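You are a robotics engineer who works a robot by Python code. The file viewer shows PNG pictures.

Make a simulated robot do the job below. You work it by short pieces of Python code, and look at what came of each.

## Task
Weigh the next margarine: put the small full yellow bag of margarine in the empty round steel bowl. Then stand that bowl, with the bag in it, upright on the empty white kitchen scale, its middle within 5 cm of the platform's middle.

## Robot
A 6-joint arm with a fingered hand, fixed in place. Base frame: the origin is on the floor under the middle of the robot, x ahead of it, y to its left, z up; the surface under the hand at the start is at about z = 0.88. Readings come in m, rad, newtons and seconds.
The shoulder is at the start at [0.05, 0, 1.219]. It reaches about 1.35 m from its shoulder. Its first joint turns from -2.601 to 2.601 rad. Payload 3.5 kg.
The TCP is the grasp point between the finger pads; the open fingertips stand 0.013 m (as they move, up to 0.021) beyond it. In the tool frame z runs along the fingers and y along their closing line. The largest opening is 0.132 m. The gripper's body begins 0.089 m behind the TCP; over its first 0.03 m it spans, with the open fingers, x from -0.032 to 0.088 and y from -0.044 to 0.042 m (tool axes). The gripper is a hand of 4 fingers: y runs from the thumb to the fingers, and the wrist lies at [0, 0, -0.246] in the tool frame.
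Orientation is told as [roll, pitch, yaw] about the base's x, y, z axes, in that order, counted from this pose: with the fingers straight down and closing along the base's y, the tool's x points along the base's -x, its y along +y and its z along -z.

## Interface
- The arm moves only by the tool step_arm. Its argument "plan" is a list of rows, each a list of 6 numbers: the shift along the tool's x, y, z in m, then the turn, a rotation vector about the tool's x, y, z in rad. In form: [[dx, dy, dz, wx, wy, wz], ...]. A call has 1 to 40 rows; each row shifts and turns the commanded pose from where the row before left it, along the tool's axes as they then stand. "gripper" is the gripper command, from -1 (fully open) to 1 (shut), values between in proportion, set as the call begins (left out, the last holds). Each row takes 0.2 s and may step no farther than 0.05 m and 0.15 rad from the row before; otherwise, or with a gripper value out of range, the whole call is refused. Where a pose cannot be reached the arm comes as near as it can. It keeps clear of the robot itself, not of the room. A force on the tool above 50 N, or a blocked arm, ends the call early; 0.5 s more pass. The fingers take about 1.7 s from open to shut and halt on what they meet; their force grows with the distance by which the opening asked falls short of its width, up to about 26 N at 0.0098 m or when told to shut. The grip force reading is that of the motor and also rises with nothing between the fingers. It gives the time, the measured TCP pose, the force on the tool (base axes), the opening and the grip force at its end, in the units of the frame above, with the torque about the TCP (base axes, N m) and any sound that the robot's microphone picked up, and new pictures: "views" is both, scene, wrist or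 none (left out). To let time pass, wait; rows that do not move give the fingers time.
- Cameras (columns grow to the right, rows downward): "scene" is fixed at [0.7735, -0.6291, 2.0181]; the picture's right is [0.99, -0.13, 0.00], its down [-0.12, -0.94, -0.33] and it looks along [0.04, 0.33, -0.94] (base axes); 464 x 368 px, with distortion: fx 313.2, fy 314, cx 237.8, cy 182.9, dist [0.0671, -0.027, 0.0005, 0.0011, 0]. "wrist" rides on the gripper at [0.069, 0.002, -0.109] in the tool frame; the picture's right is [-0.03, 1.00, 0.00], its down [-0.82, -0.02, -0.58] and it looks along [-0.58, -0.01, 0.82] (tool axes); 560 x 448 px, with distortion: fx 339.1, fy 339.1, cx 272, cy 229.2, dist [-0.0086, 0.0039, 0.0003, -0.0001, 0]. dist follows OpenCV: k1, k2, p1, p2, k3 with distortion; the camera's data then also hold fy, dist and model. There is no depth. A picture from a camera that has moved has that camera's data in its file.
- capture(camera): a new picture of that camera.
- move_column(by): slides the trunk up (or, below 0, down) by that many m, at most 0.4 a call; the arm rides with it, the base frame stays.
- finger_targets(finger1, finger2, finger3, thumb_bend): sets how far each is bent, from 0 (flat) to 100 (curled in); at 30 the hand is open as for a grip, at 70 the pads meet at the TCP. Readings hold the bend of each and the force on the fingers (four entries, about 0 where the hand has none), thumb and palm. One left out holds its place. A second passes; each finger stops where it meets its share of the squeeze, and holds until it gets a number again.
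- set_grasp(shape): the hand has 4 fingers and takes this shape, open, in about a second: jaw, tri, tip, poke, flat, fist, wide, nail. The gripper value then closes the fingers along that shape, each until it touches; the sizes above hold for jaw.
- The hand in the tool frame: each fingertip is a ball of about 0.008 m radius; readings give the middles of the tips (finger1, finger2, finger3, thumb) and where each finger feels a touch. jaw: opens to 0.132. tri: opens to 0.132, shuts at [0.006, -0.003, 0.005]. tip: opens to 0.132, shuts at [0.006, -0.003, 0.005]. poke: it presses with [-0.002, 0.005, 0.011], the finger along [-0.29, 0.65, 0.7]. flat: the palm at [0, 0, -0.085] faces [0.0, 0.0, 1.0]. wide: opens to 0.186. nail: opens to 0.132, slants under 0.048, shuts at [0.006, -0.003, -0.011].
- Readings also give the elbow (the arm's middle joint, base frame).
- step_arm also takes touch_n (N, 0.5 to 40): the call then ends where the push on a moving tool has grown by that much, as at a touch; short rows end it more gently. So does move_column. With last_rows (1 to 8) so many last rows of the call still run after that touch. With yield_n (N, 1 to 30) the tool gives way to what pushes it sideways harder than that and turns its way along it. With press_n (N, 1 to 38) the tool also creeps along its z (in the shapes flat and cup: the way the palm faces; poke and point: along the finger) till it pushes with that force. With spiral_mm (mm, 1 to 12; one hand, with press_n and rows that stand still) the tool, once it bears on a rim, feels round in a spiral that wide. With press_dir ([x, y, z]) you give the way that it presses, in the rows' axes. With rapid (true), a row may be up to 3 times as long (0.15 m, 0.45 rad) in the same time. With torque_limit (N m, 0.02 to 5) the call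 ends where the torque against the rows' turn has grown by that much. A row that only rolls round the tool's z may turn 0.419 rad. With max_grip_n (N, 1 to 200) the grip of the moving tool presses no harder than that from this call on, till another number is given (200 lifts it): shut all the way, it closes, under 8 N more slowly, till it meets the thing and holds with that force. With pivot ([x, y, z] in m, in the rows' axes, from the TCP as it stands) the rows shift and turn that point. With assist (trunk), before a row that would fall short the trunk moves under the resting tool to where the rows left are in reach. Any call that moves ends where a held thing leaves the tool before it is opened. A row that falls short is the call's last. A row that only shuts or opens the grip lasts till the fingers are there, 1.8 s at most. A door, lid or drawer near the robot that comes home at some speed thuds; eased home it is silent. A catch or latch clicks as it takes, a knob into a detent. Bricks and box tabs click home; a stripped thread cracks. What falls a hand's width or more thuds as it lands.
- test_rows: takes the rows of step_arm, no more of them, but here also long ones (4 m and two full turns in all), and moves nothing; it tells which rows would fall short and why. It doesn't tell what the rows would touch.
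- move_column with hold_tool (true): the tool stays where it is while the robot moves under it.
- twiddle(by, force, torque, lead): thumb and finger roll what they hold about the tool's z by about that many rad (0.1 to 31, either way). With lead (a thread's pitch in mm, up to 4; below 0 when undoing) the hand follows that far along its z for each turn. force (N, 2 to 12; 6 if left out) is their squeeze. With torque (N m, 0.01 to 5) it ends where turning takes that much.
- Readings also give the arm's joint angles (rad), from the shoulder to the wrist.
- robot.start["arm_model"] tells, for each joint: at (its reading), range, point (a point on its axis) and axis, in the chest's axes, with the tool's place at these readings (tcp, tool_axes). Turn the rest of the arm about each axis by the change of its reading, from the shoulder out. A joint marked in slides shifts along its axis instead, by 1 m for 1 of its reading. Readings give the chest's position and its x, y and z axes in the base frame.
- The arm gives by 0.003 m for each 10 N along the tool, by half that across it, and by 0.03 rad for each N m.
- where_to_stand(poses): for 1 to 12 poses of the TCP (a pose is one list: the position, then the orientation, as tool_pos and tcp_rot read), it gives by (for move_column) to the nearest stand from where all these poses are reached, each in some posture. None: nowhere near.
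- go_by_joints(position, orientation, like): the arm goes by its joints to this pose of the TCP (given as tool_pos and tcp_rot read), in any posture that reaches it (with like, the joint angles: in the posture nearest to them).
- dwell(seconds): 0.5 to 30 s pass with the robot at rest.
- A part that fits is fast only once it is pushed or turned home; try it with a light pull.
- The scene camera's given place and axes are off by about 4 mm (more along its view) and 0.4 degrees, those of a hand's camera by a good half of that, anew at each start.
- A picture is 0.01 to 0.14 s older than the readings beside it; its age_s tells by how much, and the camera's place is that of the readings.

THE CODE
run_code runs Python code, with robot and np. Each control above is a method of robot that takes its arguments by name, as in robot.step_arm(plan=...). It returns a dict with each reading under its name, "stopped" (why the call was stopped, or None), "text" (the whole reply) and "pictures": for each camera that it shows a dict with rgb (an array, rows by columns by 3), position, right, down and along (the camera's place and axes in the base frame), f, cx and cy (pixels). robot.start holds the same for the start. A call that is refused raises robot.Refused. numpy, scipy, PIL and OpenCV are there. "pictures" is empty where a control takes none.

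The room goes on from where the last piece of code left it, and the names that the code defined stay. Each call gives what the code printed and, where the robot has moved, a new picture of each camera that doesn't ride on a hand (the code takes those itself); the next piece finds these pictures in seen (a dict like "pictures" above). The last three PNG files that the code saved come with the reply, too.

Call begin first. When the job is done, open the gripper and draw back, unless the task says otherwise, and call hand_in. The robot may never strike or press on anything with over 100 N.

Request:
begin()

```text
The code runs in /workdir/runs/start0.
t: 0.0
tool_pos: [0.7767, 0.1399, 0.9731]
tcp_rot: [0.0, 0.001, 0.0]
wrist_force: [-0.3, -0.8, 0.0]
moment: [0.06, -0.01, 0.0]
finger_gap: 0.1317
finger_force: 0.0
shape: jaw
bend: [30.0, 30.0, 30.0, 30.0]
finger forces: [0.0, 0.0, 0.0, 0.0, 0.0, 0.0]
fingertips: [[0.0183, 0.0745, 0.0055], [-0.0173, 0.0735, 0.0053], [-0.0181, -0.0739, 0.0052], [0.0182, -0.074, 0.0052]]
joint angles: [-0.188, 0.0, 0.131, 0.131, 0.0, -1.571, -1.382]
elbow: [0.6805, 0.1209, 1.217]
trunk travel left (down, up): [-0.884, 0.086]
chest position: [0.0011, 0.0011, 1.2191]
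chest axes: [[1.0, 0.0, 0.0], [0.0, 1.0, 0.0], [0.0, 0.0, 1.0]]
at 0 s; pictures: scene
```

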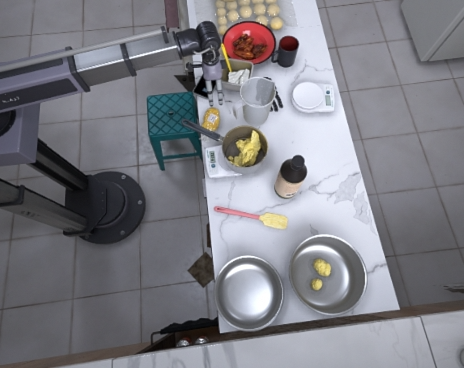

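```python
from PIL import Image
import cv2
print(robot.start.keys())
print(robot.start['arm_model'])
s=robot.capture(camera='scene'); w=robot.capture(camera='wrist')
print(s.keys()); 
ps=s['pictures']['scene']; pw=w['pictures']['wrist']
print({k:v for k,v in ps.items() if k!='rgb'})
print({k:v for k,v in pw.items() if k!='rgb'})
def save(rgb,name,scale=2,box=None):
    im=Image.fromarray(np.asarray(rgb).astype(np.uint8))
    if box: im=im.crop(box)
    im=im.resize((int(im.width*scale),int(im.height*scale)),Image.BICUBIC)
    im.save(name)
save(ps['rgb'],'s1.png',5,(170,0,370,200))
save(ps['rgb'],'s2.png',5,(190,170,410,350))
save(pw['rgb'],'w.png',2)
```

```text
dict_keys(['stopped', 'text', 't', 'tool_pos', 'tcp_rot', 'wrist_force', 'moment', 'finger_gap', 'finger_force', 'shape', 'bend', 'finger forces', 'fingertips', 'joint angles', 'elbow', 'trunk travel left (down, up)', 'chest position', 'chest axes', 'pictures', 'arm_model'])
{'at': [-0.18919, 0.0, 0.1302, 0.1302, 0.0, -1.5708, -1.38143], 'range': [[-2.56563, 2.56563], [0.0, 0.0], [0.0, 0.31416], [0.0, 0.31416], [-2.86234, 2.86234], [-2.00713, 2.00713], [-3.00197, 3.00197]], 'point': [[0.05, 0.0, -0.11], [0.05, 0.0, 0.0], [0.5314, 0.0922, 0.0], [0.6789, 0.1205, 0.0], [0.6789, 0.1205, 0.0], [0.7771, 0.1393, 0.0], [0.7771, 0.1393, -0.065]], 'axis': [[0.0, 0.0, -1.0], [0.0, 0.0, 0.0], [0.9822, 0.1881, 0.0], [0.9822, 0.1881, 0.0], [0.9822, 0.1881, 0.0], [0.1881, -0.9821, 0.0], [0.0, -0.0001, -1.0]], 'slides': [False, False, True, True, False, False, False], 'tcp': [0.7771, 0.1393, -0.2464], 'tool_axes': [[-1.0, 0.0001, 0.0], [0.0001, 1.0, -0.0001], [0.0, -0.0001, -1.0]]}
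dict_keys(['stopped', 'text', 'taken', 'pictures'])
{'position': array([ 0.7735, -0.6291,  2.0181]), 'right': array([ 0.9915, -0.1298,  0.    ]), 'down': array([-0.1225, -0.9356, -0.331 ]), 'along': array([ 0.043 ,  0.3282, -0.9436]), 'f': 313.2, 'cx': 237.8, 'cy': 182.9, 'fy': 314.0, 'dist': array([ 0.0671, -0.027 ,  0.0005,  0.0011,  0.    ]), 'model': 'radial', 'age_s': 0.039}
{'position': array([0.7075, 0.1413, 1.0809]), 'right': array([ 0.0256,  0.9997, -0.0015]), 'down': array([ 0.8159, -0.0201,  0.5779]), 'along': array([ 0.5776, -0.016 , -0.8161]), 'f': 339.1, 'cx': 272.0, 'cy': 229.2, 'fy': 339.1, 'dist': array([-0.0086,  0.0039,  0.0003, -0.0001,  0.    ]), 'model': 'radial', 'age_s': 0.023}
at 0 s; pictures: s1.png, s2.png, w.png
```

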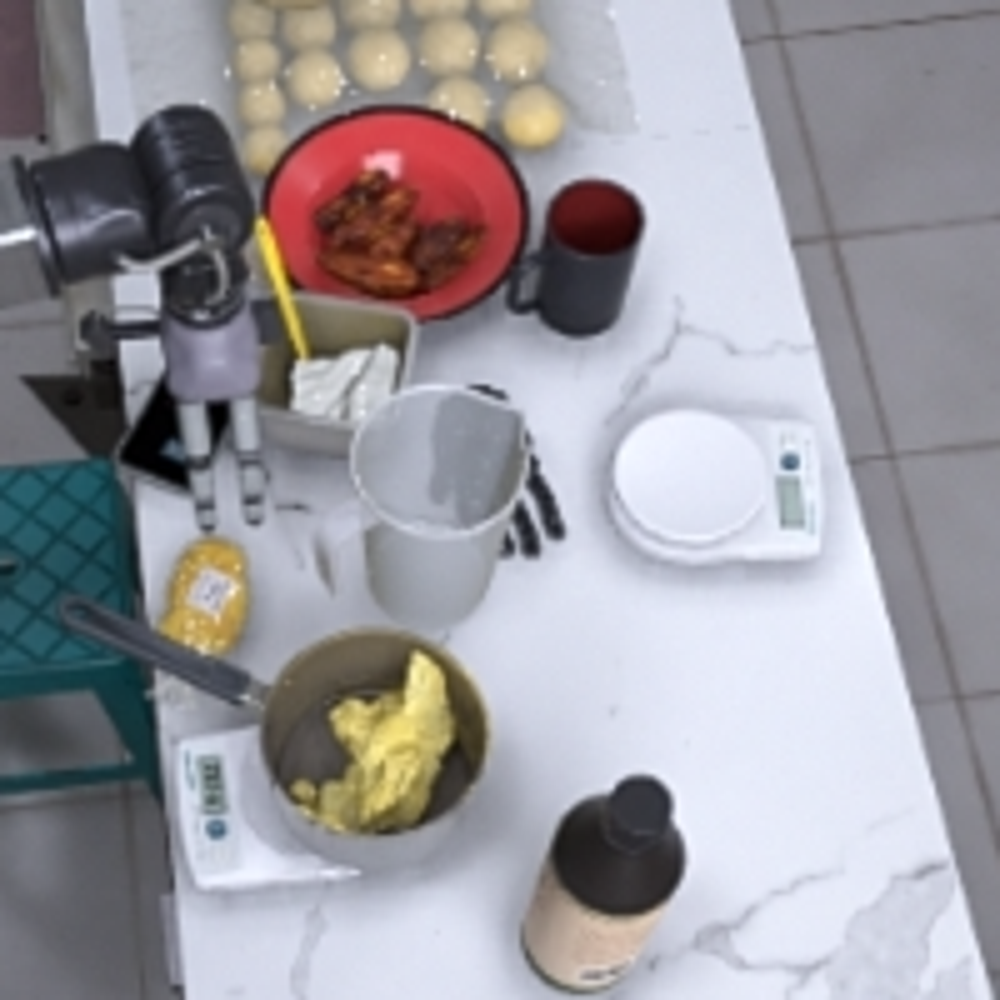

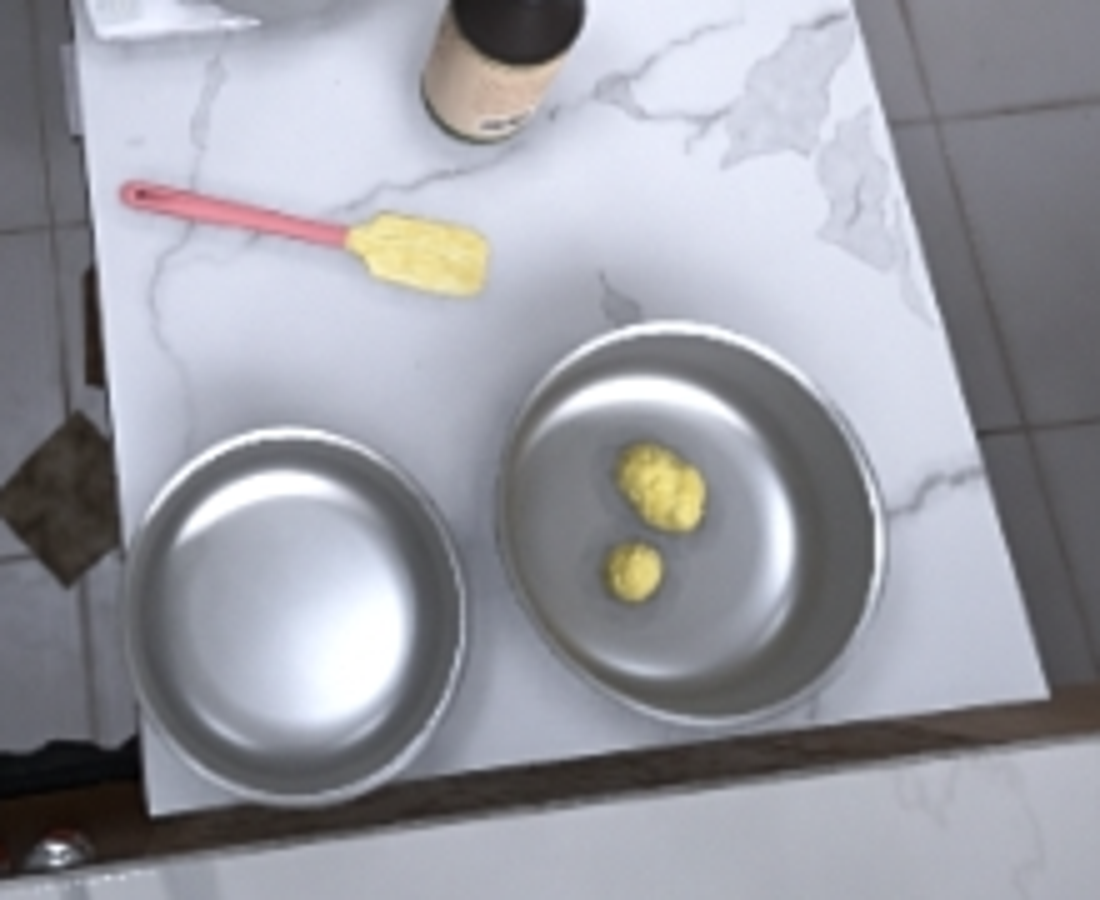

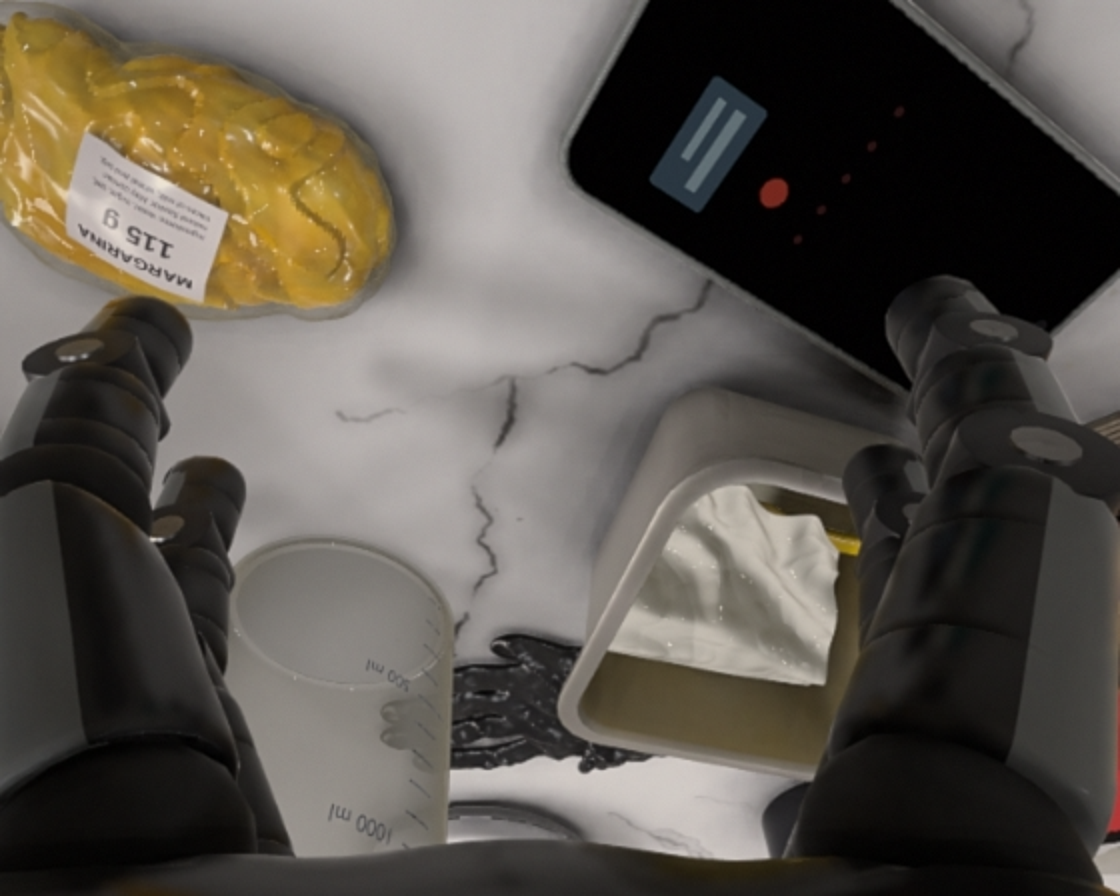

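```python
from scipy.spatial.transform import Rotation as Rot
def ray(p,u,v):
    K=np.array([[p['f'],0,p['cx']],[0,p.get('fy',p['f']),p['cy']],[0,0,1]])
    xy=cv2.undistortPoints(np.array([[[u,v]]],float),K,np.array(p['dist'],float))[0,0]
    d=xy[0]*np.array(p['right'])+xy[1]*np.array(p['down'])+np.array(p['along'])
    return np.array(p['position']),d/np.linalg.norm(d)
def onz(p,u,v,z):
    o,d=ray(p,u,v); return o+d*(z-o[2])/d[2]
def proj(p,X):
    X=np.atleast_2d(np.array(X,float))-np.array(p['position'])
    c=np.stack([X@p['right'],X@p['down'],X@p['along']],1)
    K=np.array([[p['f'],0,p['cx']],[0,p.get('fy',p['f']),p['cy']],[0,0,1]])
    uv,_=cv2.projectPoints(c,np.zeros(3),np.zeros(3),K,np.array(p['dist'],float))
    return uv[:,0,:]
def tri(obs):
    A=np.zeros((3,3));b=np.zeros(3)
    for p,u,v in obs:
        o,d=ray(p,u,v);M=np.eye(3)-np.outer(d,d);A+=M;b+=M@o
    X=np.linalg.solve(A,b)
    return X,[np.round(proj(p,X)[0]-[u,v],1) for p,u,v in obs]
np.set_printoptions(precision=4,suppress=True)
def S1(x,y): return (170+x/5-0.4,y/5-0.4)
def S2(x,y): return (190+x/5-0.4,170+y/5-0.4)
for n,uv,z in [('bag',S1(207,595),0.90),('scale plat',S1(690,476),0.915),('scale platL',S1(614,476),0.915),('scale platR',S1(766,476),0.915),
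 ('bowl c',S2(296,615),0.94),('bowl L',S2(125,615),0.94),('bowl R',S2(467,615),0.94),('bowl T',S2(290,427),0.94),('bowl B',S2(305,805),0.94),
 ('big c',S2(692,522),0.98),('big L',S2(497,510),0.98),('bottle base',S1(580,940),0.88),('bottle top',S1(640,803),1.1),
 ('jug base',S1(430,570),0.88),('jug top',S1(440,460),1.05),('pot',S1(377,745),1.0),('handle end',S1(65,610),1.02),('mug',S1(585,295),0.88),
 ('tab corner',S2(150,817),0.88),('tab corner2',S2(1050,697),0.88),('tab edge',S1(140,560),0.88),('tab far',S1(850,470),0.88)]:
    print(n,onz(ps,*uv,z))
print(tri([(ps,*S1(212,590)),(pw,73,109)]))
print(tri([(ps,*S1(120,455)),(pw,283,75)]))
```

```text
bag [0.7523 0.0478 0.9   ]
scale plat [1.1571 0.0963 0.915 ]
scale platL [1.0957 0.1049 0.915 ]
scale platR [1.2183 0.0877 0.915 ]
bowl c [ 0.8091 -0.6296  0.94  ]
bowl L [ 0.6997 -0.6152  0.94  ]
bowl R [ 0.9184 -0.6434  0.94  ]
bowl T [ 0.822  -0.5126  0.94  ]
bowl B [ 0.799  -0.7382  0.94  ]
big c [ 1.0635 -0.6062  0.98  ]
big L [ 0.9432 -0.5842  0.98  ]
bottle base [ 1.0041 -0.2758  0.88  ]
bottle top [ 1.0136 -0.2588  1.1   ]
jug base [0.9383 0.0593 0.88  ]
jug top [0.9341 0.0453 1.05  ]
pot [ 0.8623 -0.1497  1.    ]
handle end [ 0.6517 -0.0241  1.02  ]
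mug [1.1141 0.3142 0.88  ]
tab corner [ 0.6992 -0.738   0.88  ]
tab corner2 [ 1.298  -0.7392  0.88  ]
tab edge [0.7    0.0999 0.88  ]
tab far [1.3031 0.1063 0.88  ]
(array([0.7547, 0.0433, 0.9129]), [array([-0.5,  0.2]), array([2.5, 4.9])])
(array([0.7129, 0.1386, 0.9788]), [array([ 3.3, -1.9]), array([-20.5, -59.1])])
at 0 s; pictures: none, as the robot has not moved
```

```python
R0=np.diag([-1.,1,-1])
def Rof(rpy): return Rot.from_euler('xyz',rpy).as_matrix()@R0
def rpyof(R): return Rot.from_matrix(R@R0.T).as_euler('xyz')
st=dict(robot.start)
def upd(r):
    global st
    if 'tool_pos' in r: st=r
    return r
def show(r=None):
    r=r or st
    for k in ['stopped','t','tool_pos','tcp_rot','wrist_force','moment','finger_gap','finger_force','finger forces','joint angles','trunk travel left (down, up)']:
        if k in r: print(' ',k,r[k],end=';')
    print()
def rows_to(pos,R=None,step=0.03,astep=0.1,frm=None):
    p0,Rc=(np.array(st['tool_pos']),Rof(st['tcp_rot'])) if frm is None else frm
    if R is None: R=Rc
    pos=np.array(pos,float)
    rv=Rot.from_matrix(Rc.T@R).as_rotvec()
    n=max(1,int(np.ceil(max(np.linalg.norm(pos-p0)/step,np.linalg.norm(rv)/astep))))
    rows=[];dR=Rot.from_rotvec(rv/n).as_matrix()
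    for i in range(n):
        rows.append(list(map(float,np.r_[Rc.T@((pos-p0)/n),rv/n])));Rc=Rc@dR
    return rows
def go(pos,R=None,step=0.03,astep=0.1,**kw):
    rows=rows_to(pos,R,step,astep)
    r=None
    for i in range(0,len(rows),40):
        r=upd(robot.step_arm(plan=rows[i:i+40],**kw))
        if r['stopped']: print('STOPPED',r['stopped']);break
    return r
def cap(c): return robot.capture(camera=c)['pictures'][c]
r=upd(robot.move_column(by=0.08));print(r['text'])
pw1=cap('wrist');save(pw1['rgb'],'w1.png',2)
print(robot.test_rows(plan=rows_to([0.72,0.05,1.053]))['text'])
```

```text
t: 1.5
tool_pos: [0.7766, 0.1384, 1.0532]
tcp_rot: [0.0, 0.001, 0.0]
wrist_force: [0.7, 0.8, 0.1]
moment: [0.02, 0.01, 0.02]
finger_gap: 0.1317
finger_force: 0.1
shape: jaw
bend: [30.0, 30.0, 30.0, 30.0]
finger forces: [0.1, 0.0, 0.0, 0.0, 0.0, 0.1]
fingertips: [[0.0183, 0.0745, 0.0055], [-0.0173, 0.0735, 0.0053], [-0.0181, -0.0739, 0.0052], [0.0182, -0.074, 0.0052]]
joint angles: [-0.188, 0.0, 0.131, 0.131, 0.0, -1.571, -1.382]
elbow: [0.6787, 0.1218, 1.2976]
trunk travel left (down, up): [-0.964, 0.006]
chest position: [-0.0001, -0.0001, 1.298]
chest axes: [[1.0, 0.0, -0.0001], [0.0, 1.0, 0.0], [0.0001, 0.0, 1.0]]
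every row is in reach
fingertips at the last pose, as now bent (base frame): [[0.703, 0.125, 1.047], [0.739, 0.125, 1.047], [0.739, -0.023, 1.047], [0.703, -0.023, 1.047]]
at 2 s; pictures: scene, w1.png
```

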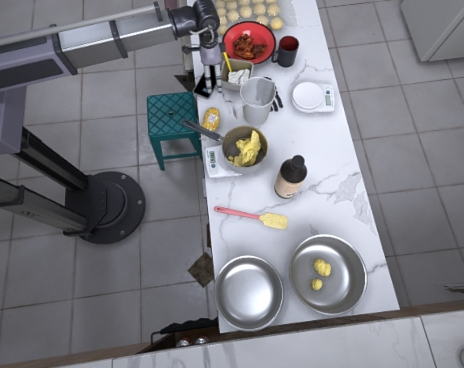

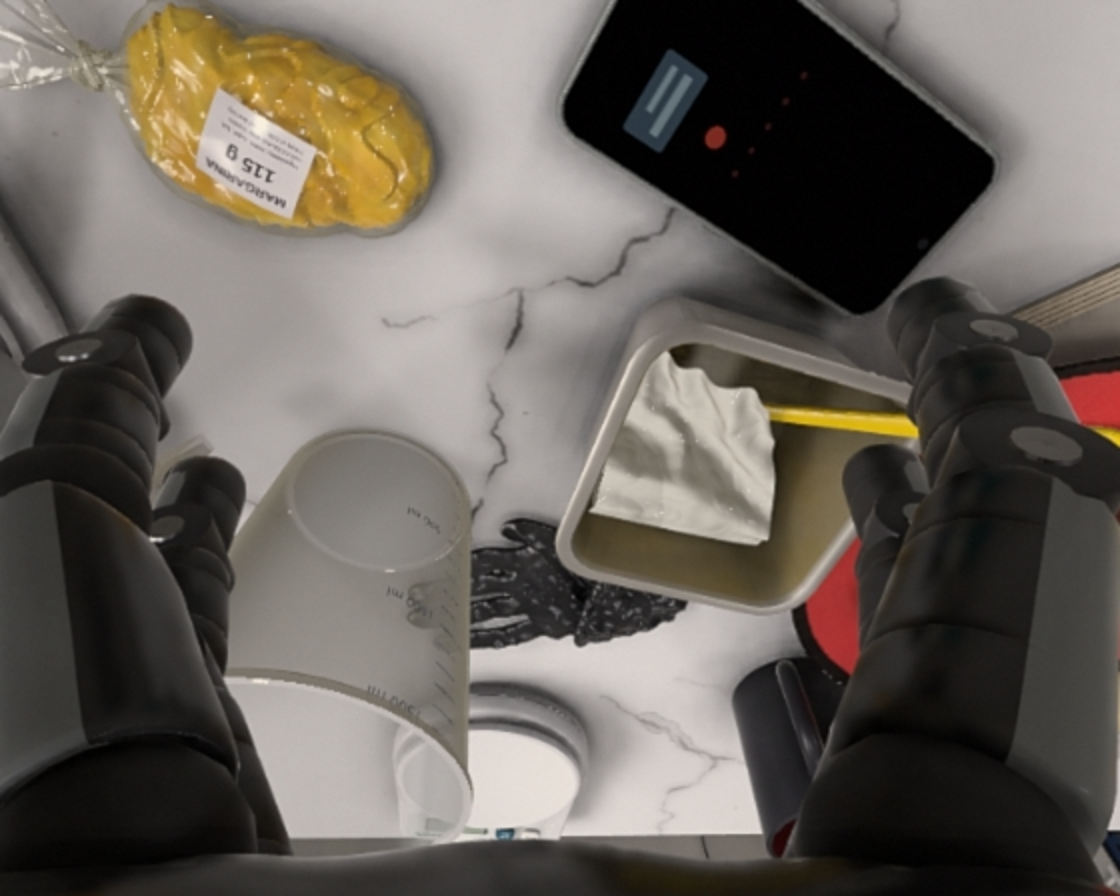

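```python
def W(x,y): return (x/2-0.25,y/2-0.25)
for n,a,b in [('lab1',(87,133),(220,88)),('lab2',(228,212),(316,149)),('lab3',(203,302),(291,218)),('lab4',(65,222),(197,167)),('vein',(512,378),(521,291)),('reddot',(773,192),(715,137)),('vein end',(337,413),(383,320))]:
    print(n,tri([(pw,*W(*a)),(pw1,*W(*b))]))
go([0.72,0.10,1.053]);show()
pw2=cap('wrist');save(pw2['rgb'],'w2.png',2)
go([0.70,0.03,1.053]);show()
pw3=cap('wrist');save(pw3['rgb'],'w3.png',2)
```

```text
lab1 (array([0.7339, 0.0325, 0.9068]), [array([-0.2, -0.3]), array([0.1, 0.2])])
lab2 (array([0.7536, 0.0597, 0.9049]), [array([0.3, 0.3]), array([-0.2, -0.3])])
lab3 (array([0.7777, 0.0447, 0.9031]), [array([-0.1, -0.1]), array([0.1, 0.1])])
lab4 (array([0.7588, 0.011 , 0.8956]), [array([2. , 2.9]), array([-1.3, -2.2])])
vein (array([0.8202, 0.1275, 0.873 ]), [array([0.9, 0.1]), array([-0.7, -0.1])])
reddot (array([0.7587, 0.2057, 0.8776]), [array([ 0.5, -0.6]), array([-0.4,  0.4])])
vein end (array([0.8304, 0.0652, 0.8771]), [array([0.6, 0.3]), array([-0.4, -0.2])])
  stopped None;  t 2.6;  tool_pos [0.7191, 0.1006, 1.0533];  tcp_rot [0.0, 0.001, 0.0];  wrist_force [-0.9, 0.7, 0.0];  moment [0.01, 0.01, 0.03];  finger_gap 0.1317;  finger_force 0.1;  finger forces [0.0, 0.0, 0.0, 0.1, 0.0, 0.1];  joint angles [-0.15, 0.0, 0.098, 0.098, 0.0, -1.569, -1.421];  trunk travel left (down, up) [-0.964, 0.006];
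  stopped None;  t 3.8;  tool_pos [0.7014, 0.0308, 1.0528];  tcp_rot [0.0, 0.001, 0.0];  wrist_force [-1.0, -0.3, 0.1];  moment [0.03, 0.0, 0.02];  finger_gap 0.1317;  finger_force 0.1;  finger forces [0.0, 0.0, 0.1, 0.0, 0.0, 0.0];  joint angles [-0.047, 0.0, 0.086, 0.086, 0.0, -1.571, -1.524];  trunk travel left (down, up) [-0.964, 0.006];
at 4 s; pictures: scene, w2.png, w3.png
```

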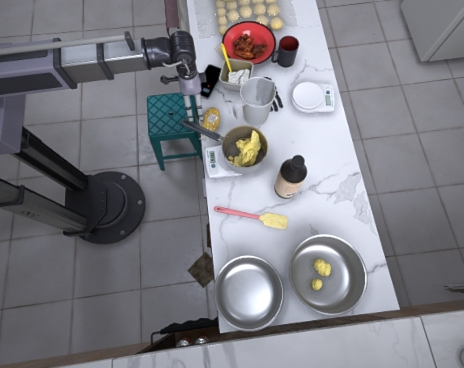

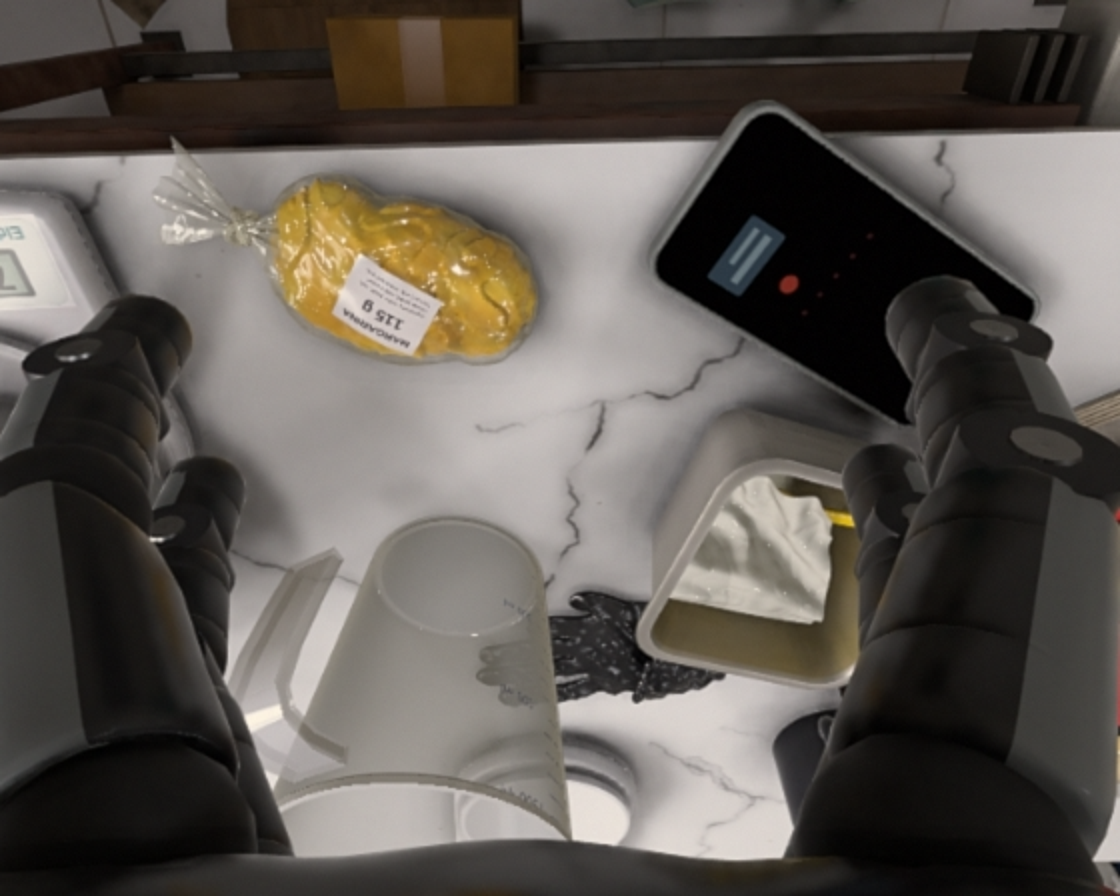

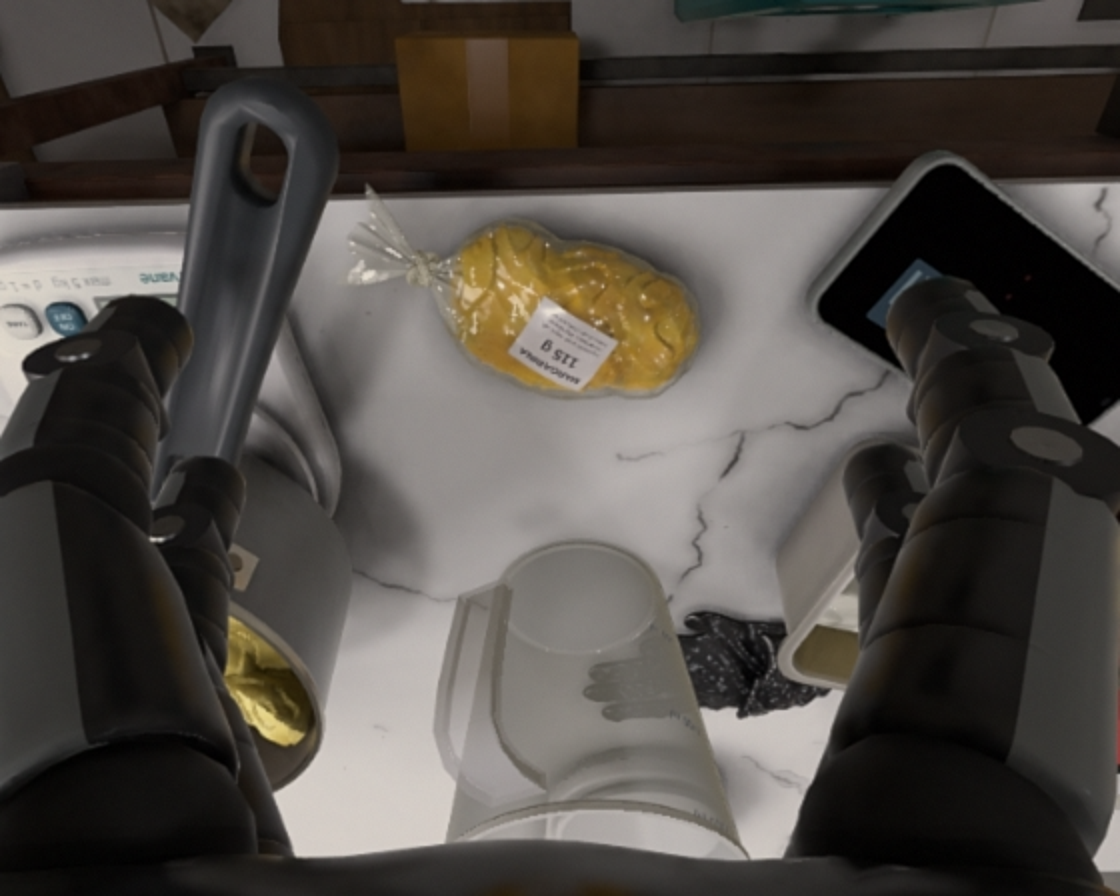

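```python
print('lab1',tri([(pw1,*W(220,88)),(pw2,*W(361,254)),(pw3,*W(545,296))]))
print('lab2',tri([(pw1,*W(316,149)),(pw2,*W(444,303)),(pw3,*W(619,342))]))
print('lab3',tri([(pw1,*W(291,218)),(pw2,*W(412,356)),(pw3,*W(579,392))]))
print('vein',tri([(pw,*W(512,378)),(pw1,*W(521,291)),(pw2,*W(603,403)),(pw3,*W(742,433))]))
print('veinend',tri([(pw,*W(337,413)),(pw1,*W(383,320)),(pw2,*W(476,427)),(pw3,*W(616,456))]))
print('knot',tri([(pw1,*W(90,66)),(pw2,*W(240,226)),(pw3,*W(422,268))]))
print('handle hole',tri([(ps,*S1(80,618)),(pw3,*W(262,160))]))
for uv in [(455,262),(470,238),(505,223),(555,240),(620,252),(680,283),(700,325),(685,370),(650,394),(560,395),(500,372),(460,335)]:
    print(onz(pw3,*W(*uv),0.892))
ps2=seen['scene'];save(ps2['rgb'],'s1.png',5,(170,0,370,200))
```

```text
lab1 (array([0.7343, 0.0308, 0.9038]), [array([-0.4,  0.4]), array([ 0.4, -0.4]), array([-0. ,  0.1])])
lab2 (array([0.7533, 0.0608, 0.9079]), [array([0.1, 0.1]), array([-0.1, -0.3]), array([0. , 0.2])])
lab3 (array([0.7776, 0.0447, 0.9049]), [array([-0.6,  0.6]), array([ 0.4, -0.2]), array([ 0.1, -0.3])])
vein (array([0.8182, 0.1275, 0.8782]), [array([0.6, 1.2]), array([-0.9, -0. ]), array([ 0.5, -0.4]), array([ 0. , -0.5])])
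veinend (array([0.8305, 0.065 , 0.878 ]), [array([0.1, 1.1]), array([-0.8,  0.3]), array([ 0.5, -0.3]), array([ 0.1, -0.7])])
knot (array([ 0.7276, -0.0203,  0.8866]), [array([-0.3, -0.1]), array([0.4, 0. ]), array([-0.2,  0.1])])
handle hole (array([ 0.6604, -0.0266,  1.0109]), [array([-0.1,  0.1]), array([0.5, 1.1])])
[ 0.7236 -0.0054  0.892 ]
[0.714  0.0015 0.892 ]
[0.7085 0.0158 0.892 ]
[0.7157 0.0353 0.892 ]
[0.7211 0.0614 0.892 ]
[0.7347 0.0867 0.892 ]
[0.7536 0.097  0.892 ]
[0.7752 0.0926 0.892 ]
[0.7872 0.0777 0.892 ]
[0.7867 0.0365 0.892 ]
[0.7742 0.0097 0.892 ]
[ 0.7557 -0.0065  0.892 ]
at 4 s; pictures: s1.png
```

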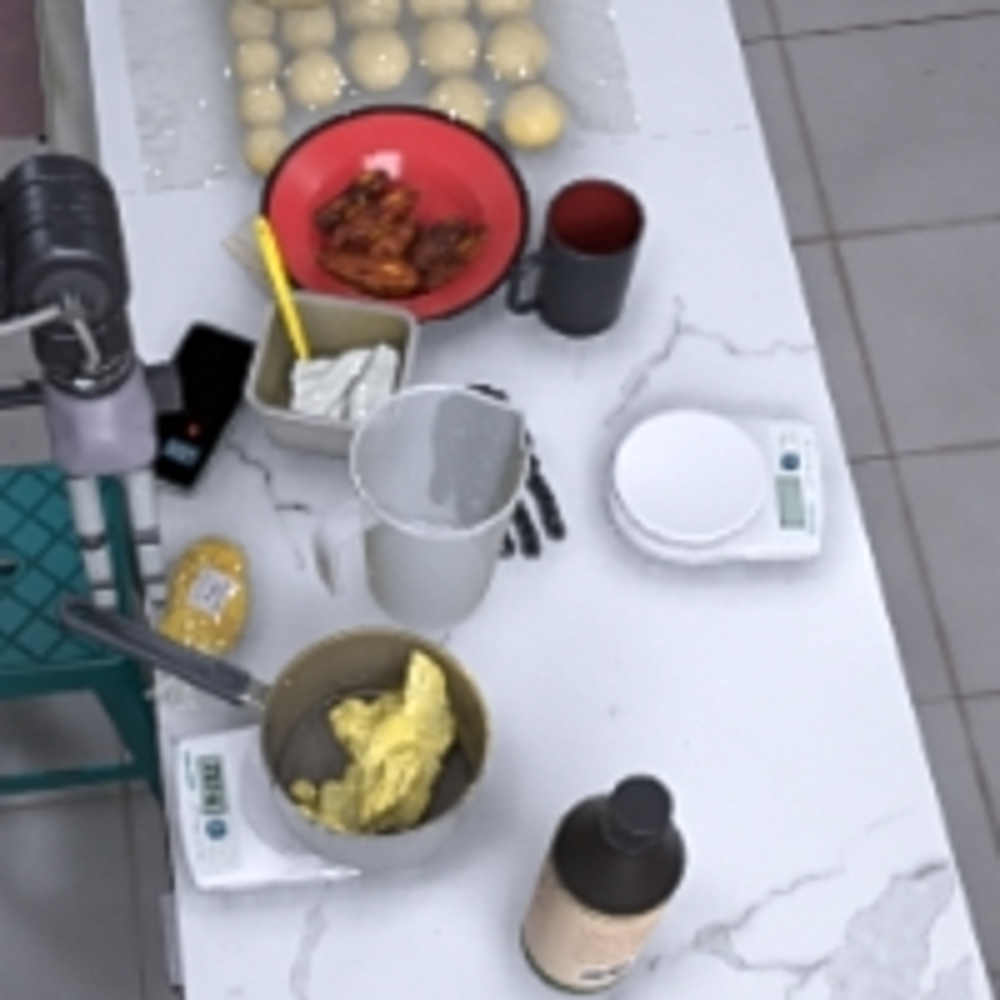

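```python
go([0.68,0.08,1.055]);go([0.56,0.08,1.055]);show()
go([0.56,-0.15,1.055]);show()
pw4=cap('wrist');save(pw4['rgb'],'w4.png',2)
go([0.60,-0.42,1.055],Rof([0,0,-0.6]));show()
pw5=cap('wrist');save(pw5['rgb'],'w5.png',2)
```

```text
stopped None;  t 5.0;  tool_pos [0.6807, 0.0807, 1.0522];  tcp_rot [0.0, 0.001, 0.0];  wrist_force [-0.2, 0.0, 0.3];  moment [0.0, 0.04, -0.02];  finger_gap 0.1317;  finger_force 0.1;  finger forces [0.1, 0.1, 0.0, 0.1, 0.0, 0.0];  joint angles [-0.126, 0.0, 0.077, 0.077, 0.0, -1.571, -1.445];  trunk travel left (down, up) [-0.964, 0.006];
  stopped None;  t 7.4;  tool_pos [0.5599, -0.1517, 1.0527];  tcp_rot [0.0, 0.001, 0.0];  wrist_force [1.3, 0.8, 0.1];  moment [-0.01, -0.02, 0.01];  finger_gap 0.1317;  finger_force 0.1;  finger forces [0.0, 0.0, 0.1, 0.1, 0.0, 0.0];  joint angles [0.288, 0.0, 0.026, 0.026, 0.0, -1.571, -1.859];  trunk travel left (down, up) [-0.964, 0.006];
  stopped None;  t 8.1;  tool_pos [0.5641, -0.1868, 1.0534];  tcp_rot [0.0, 0.0, -0.081];  wrist_force [0.2, -0.1, -0.5];  moment [0.0, 0.0, 0.03];  finger_gap 0.1317;  finger_force 0.1;  finger forces [0.1, 0.1, 0.0, 0.0, 0.0, 0.1];  joint angles [0.349, 0.0, 0.033, 0.033, 0.002, -1.571, -1.84];  trunk travel left (down, up) [-0.964, 0.006];
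at 8 s; pictures: scene, w4.png, w5.png
```

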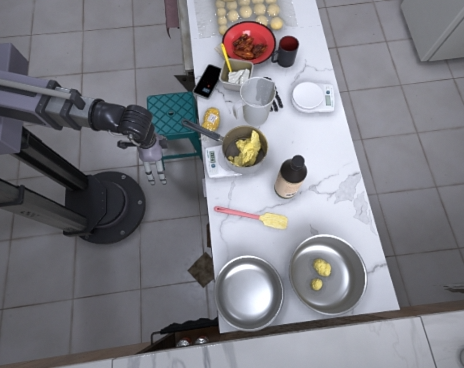

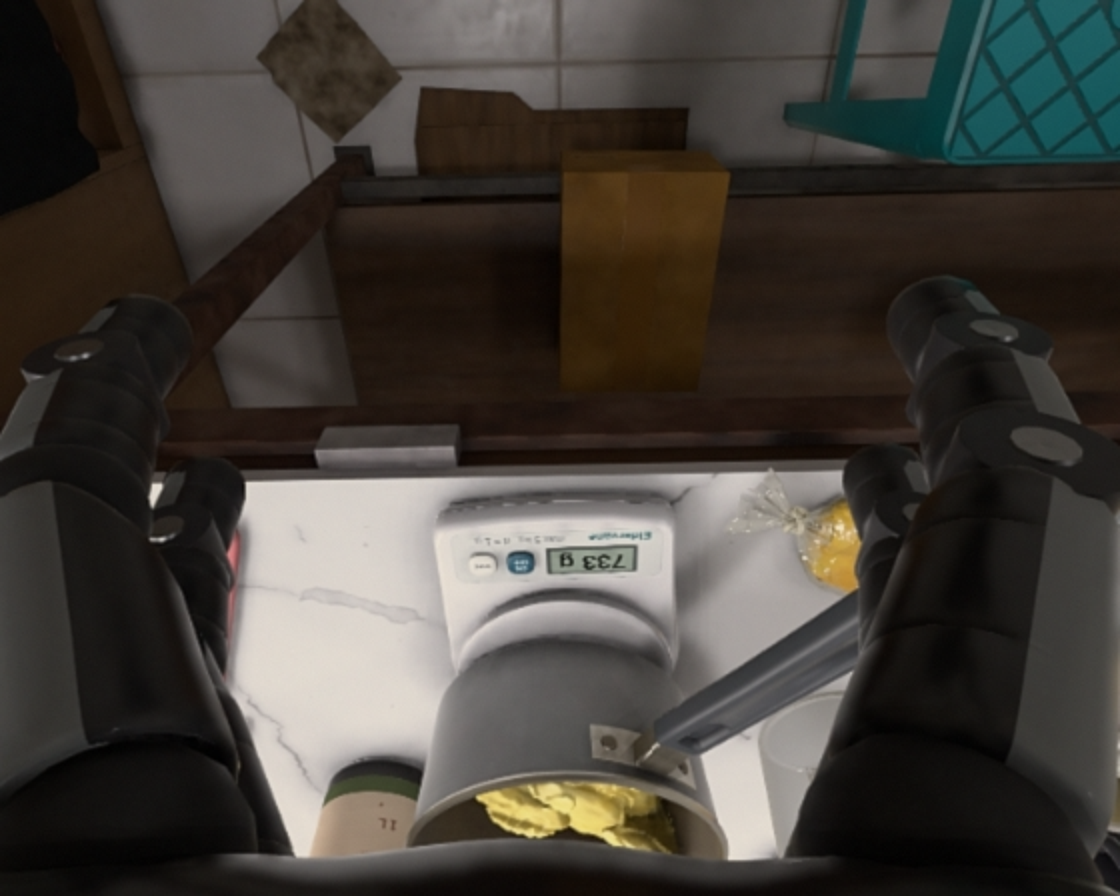

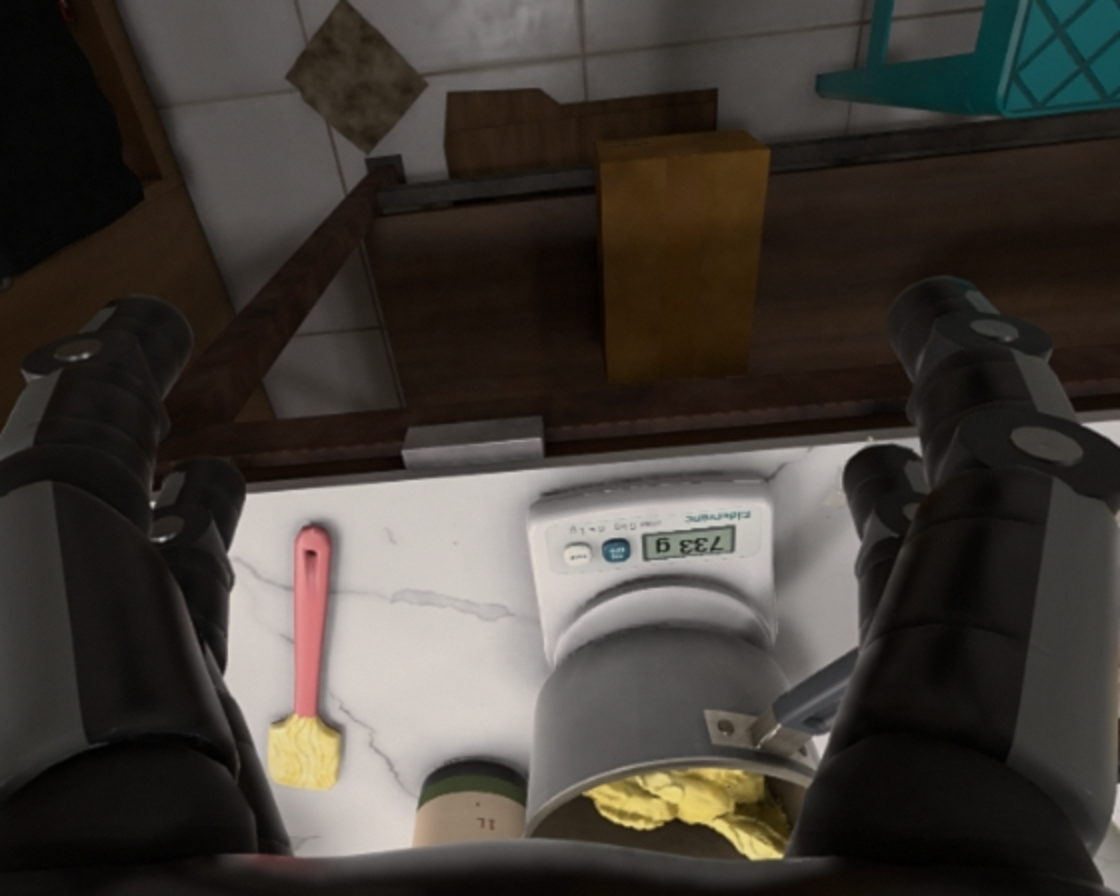

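```python
print(st['text'])
print(robot.test_rows(plan=rows_to([0.60,-0.42,1.055],Rof([0,0,-0.6])))['text'])
print(robot.test_rows(plan=rows_to([0.60,-0.42,1.052],Rof([0,0,-0.6])))['text'])
```

```text
t: 8.1
tool_pos: [0.5641, -0.1868, 1.0534]
tcp_rot: [0.0, 0.0, -0.081]
wrist_force: [0.2, -0.1, -0.5]
moment: [0.0, 0.0, 0.03]
finger_gap: 0.1317
finger_force: 0.1
shape: jaw
bend: [30.0, 30.0, 30.0, 30.0]
finger forces: [0.1, 0.1, 0.0, 0.0, 0.0, 0.1]
fingertips: [[0.0183, 0.0745, 0.0055], [-0.0173, 0.0735, 0.0053], [-0.0181, -0.0739, 0.0052], [0.0182, -0.074, 0.0052]]
joint angles: [0.349, 0.0, 0.033, 0.033, 0.002, -1.571, -1.84]
elbow: [0.4708, -0.1542, 1.2991]
out of reach, approached as far as the arm can: row 2 (row 2: the arm can't take that pose from this posture; short by 0.018 m and 0.035 rad)
joints allow a turn about the tool's z of: [4.712, -1.047]
trunk travel left (down, up): [-0.964, 0.006]
chest position: [-0.0002, 0.0, 1.2981]
chest axes: [[1.0, 0.0001, 0.0], [-0.0001, 1.0, -0.0002], [0.0, 0.0002, 1.0]]
every row is in reach
fingertips at the last pose, as now bent (base frame): [[0.627, -0.348, 1.049], [0.657, -0.368, 1.049], [0.573, -0.49, 1.049], [0.543, -0.47, 1.049]]
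every row is in reach
fingertips at the last pose, as now bent (base frame): [[0.627, -0.348, 1.046], [0.657, -0.368, 1.046], [0.573, -0.49, 1.046], [0.543, -0.47, 1.046]]
at 8 s; pictures: scene
```

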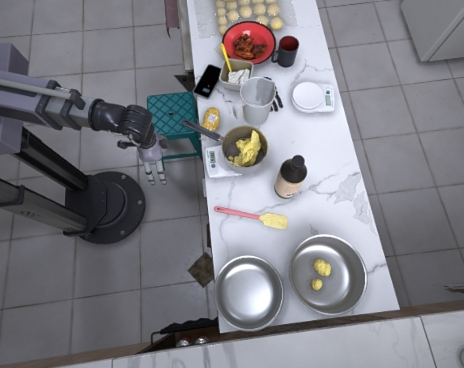

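```python
def go(pos,R=None,step=0.025,astep=0.08,**kw):
    rows=rows_to(pos,R,step,astep)
    r=None
    for i in range(0,len(rows),40):
        r=upd(robot.step_arm(plan=rows[i:i+40],**kw))
        for l in r['text'].split('\n'):
            if 'reach' in l or 'sound' in l or 'heard' in l or 'short' in l: print('!!',l)
        if r['stopped']: print('STOPPED',r['stopped']);break
        if 'out of reach' in r['text']: break
    e=np.linalg.norm(np.array(st['tool_pos'])-pos)
    if e>0.005: print('miss',round(e,4))
    return e<=0.005 and not r['stopped']
ok=go([0.60,-0.42,1.05],Rof([0,0,-0.6]));show()
pw5=cap('wrist');save(pw5['rgb'],'w5.png',2)
if ok:
    go([0.72,-0.55,1.05],Rof([0,0,-0.69]));show()
    pw6=cap('wrist');save(pw6['rgb'],'w6.png',2)
```

```text
!! out of reach, approached as far as the arm can: row 8 (row 8: the arm can't take that pose from this posture; short by 0.012 m and 0.017 rad)
miss 0.0589
  stopped None;  t 9.9;  tool_pos [0.5913, -0.3618, 1.0509];  tcp_rot [0.0, 0.002, -0.465];  wrist_force [0.2, -0.4, 0.1];  moment [0.02, 0.0, 0.0];  finger_gap 0.1317;  finger_force 0.0;  finger forces [0.1, 0.0, 0.0, 0.0, 0.0, 0.1];  joint angles [0.588, 0.0, 0.086, 0.086, 0.002, -1.573, -1.695];  trunk travel left (down, up) [-0.964, 0.006];
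at 10 s; pictures: scene, w5.png
```

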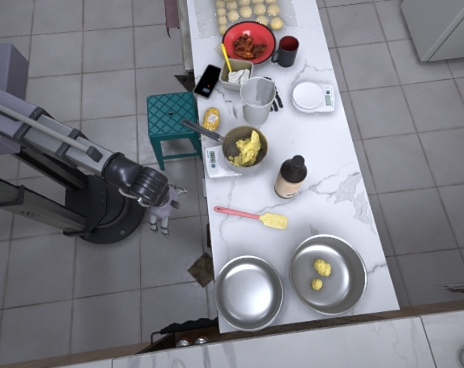

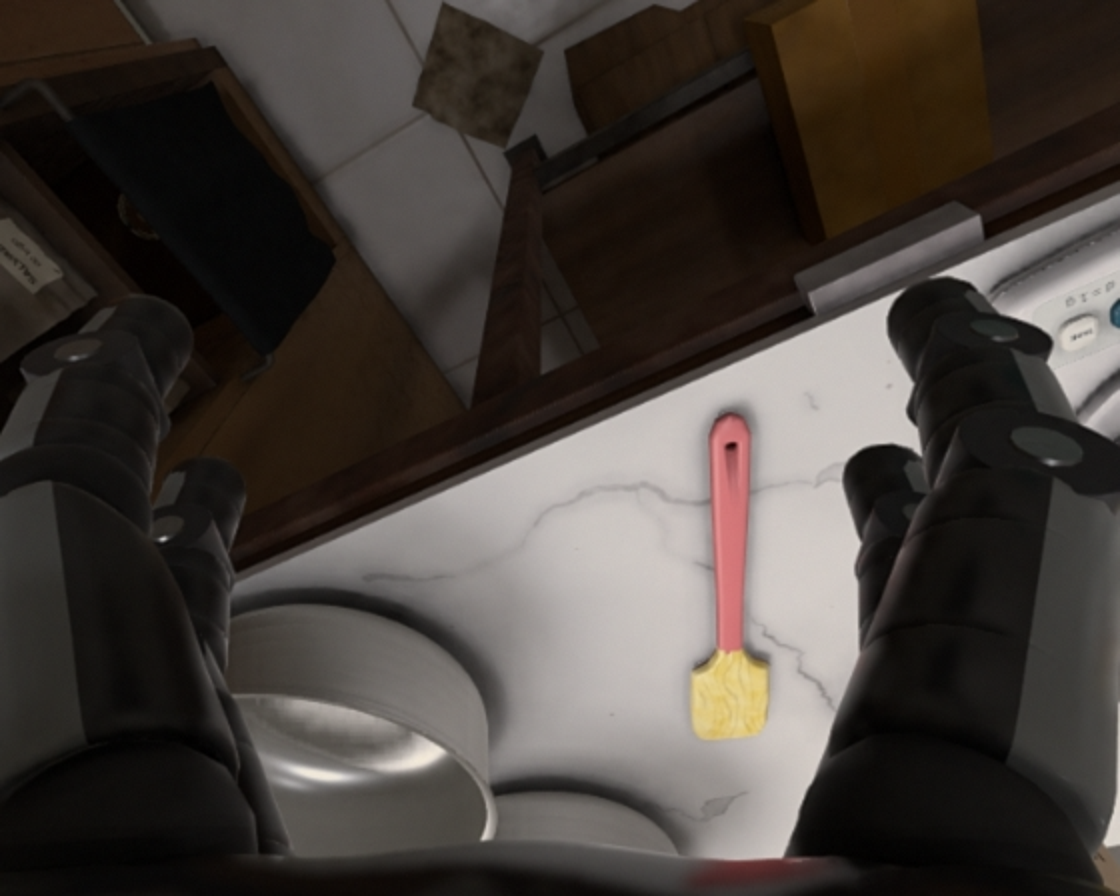

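```python
def gor(pos,R=None,n=4,**kw):
    for i in range(n):
        ok=go(pos,R,**kw)
        if ok or st['stopped']: break
    return ok
ok=gor([0.64,-0.48,1.05],Rof([0,0,-0.69]));show()
pw5=cap('wrist');save(pw5['rgb'],'w5.png',2)
if ok:
    gor([0.72,-0.55,1.05],Rof([0,0,-0.69]));show()
    pw6=cap('wrist');save(pw6['rgb'],'w6.png',2)
```

```text
stopped None;  t 11.4;  tool_pos [0.6403, -0.4823, 1.0518];  tcp_rot [0.004, -0.001, -0.69];  wrist_force [-0.6, -0.8, -0.3];  moment [0.01, 0.01, -0.03];  finger_gap 0.1317;  finger_force 0.1;  finger forces [0.1, 0.0, 0.1, 0.0, 0.1, 0.0];  joint angles [0.684, 0.0, 0.141, 0.141, 0.003, -1.571, -1.566];  trunk travel left (down, up) [-0.964, 0.006];
  stopped None;  t 13.0;  tool_pos [0.7182, -0.5483, 1.0539];  tcp_rot [-0.001, 0.0, -0.694];  wrist_force [0.3, -0.8, -0.4];  moment [0.0, -0.02, 0.0];  finger_gap 0.1317;  finger_force 0.0;  finger forces [0.0, 0.0, 0.1, 0.0, 0.0, 0.0];  joint angles [0.686, 0.0, 0.192, 0.192, -0.002, -1.571, -1.562];  trunk travel left (down, up) [-0.964, 0.006];
at 13 s; pictures: scene, w5.png, w6.png
```

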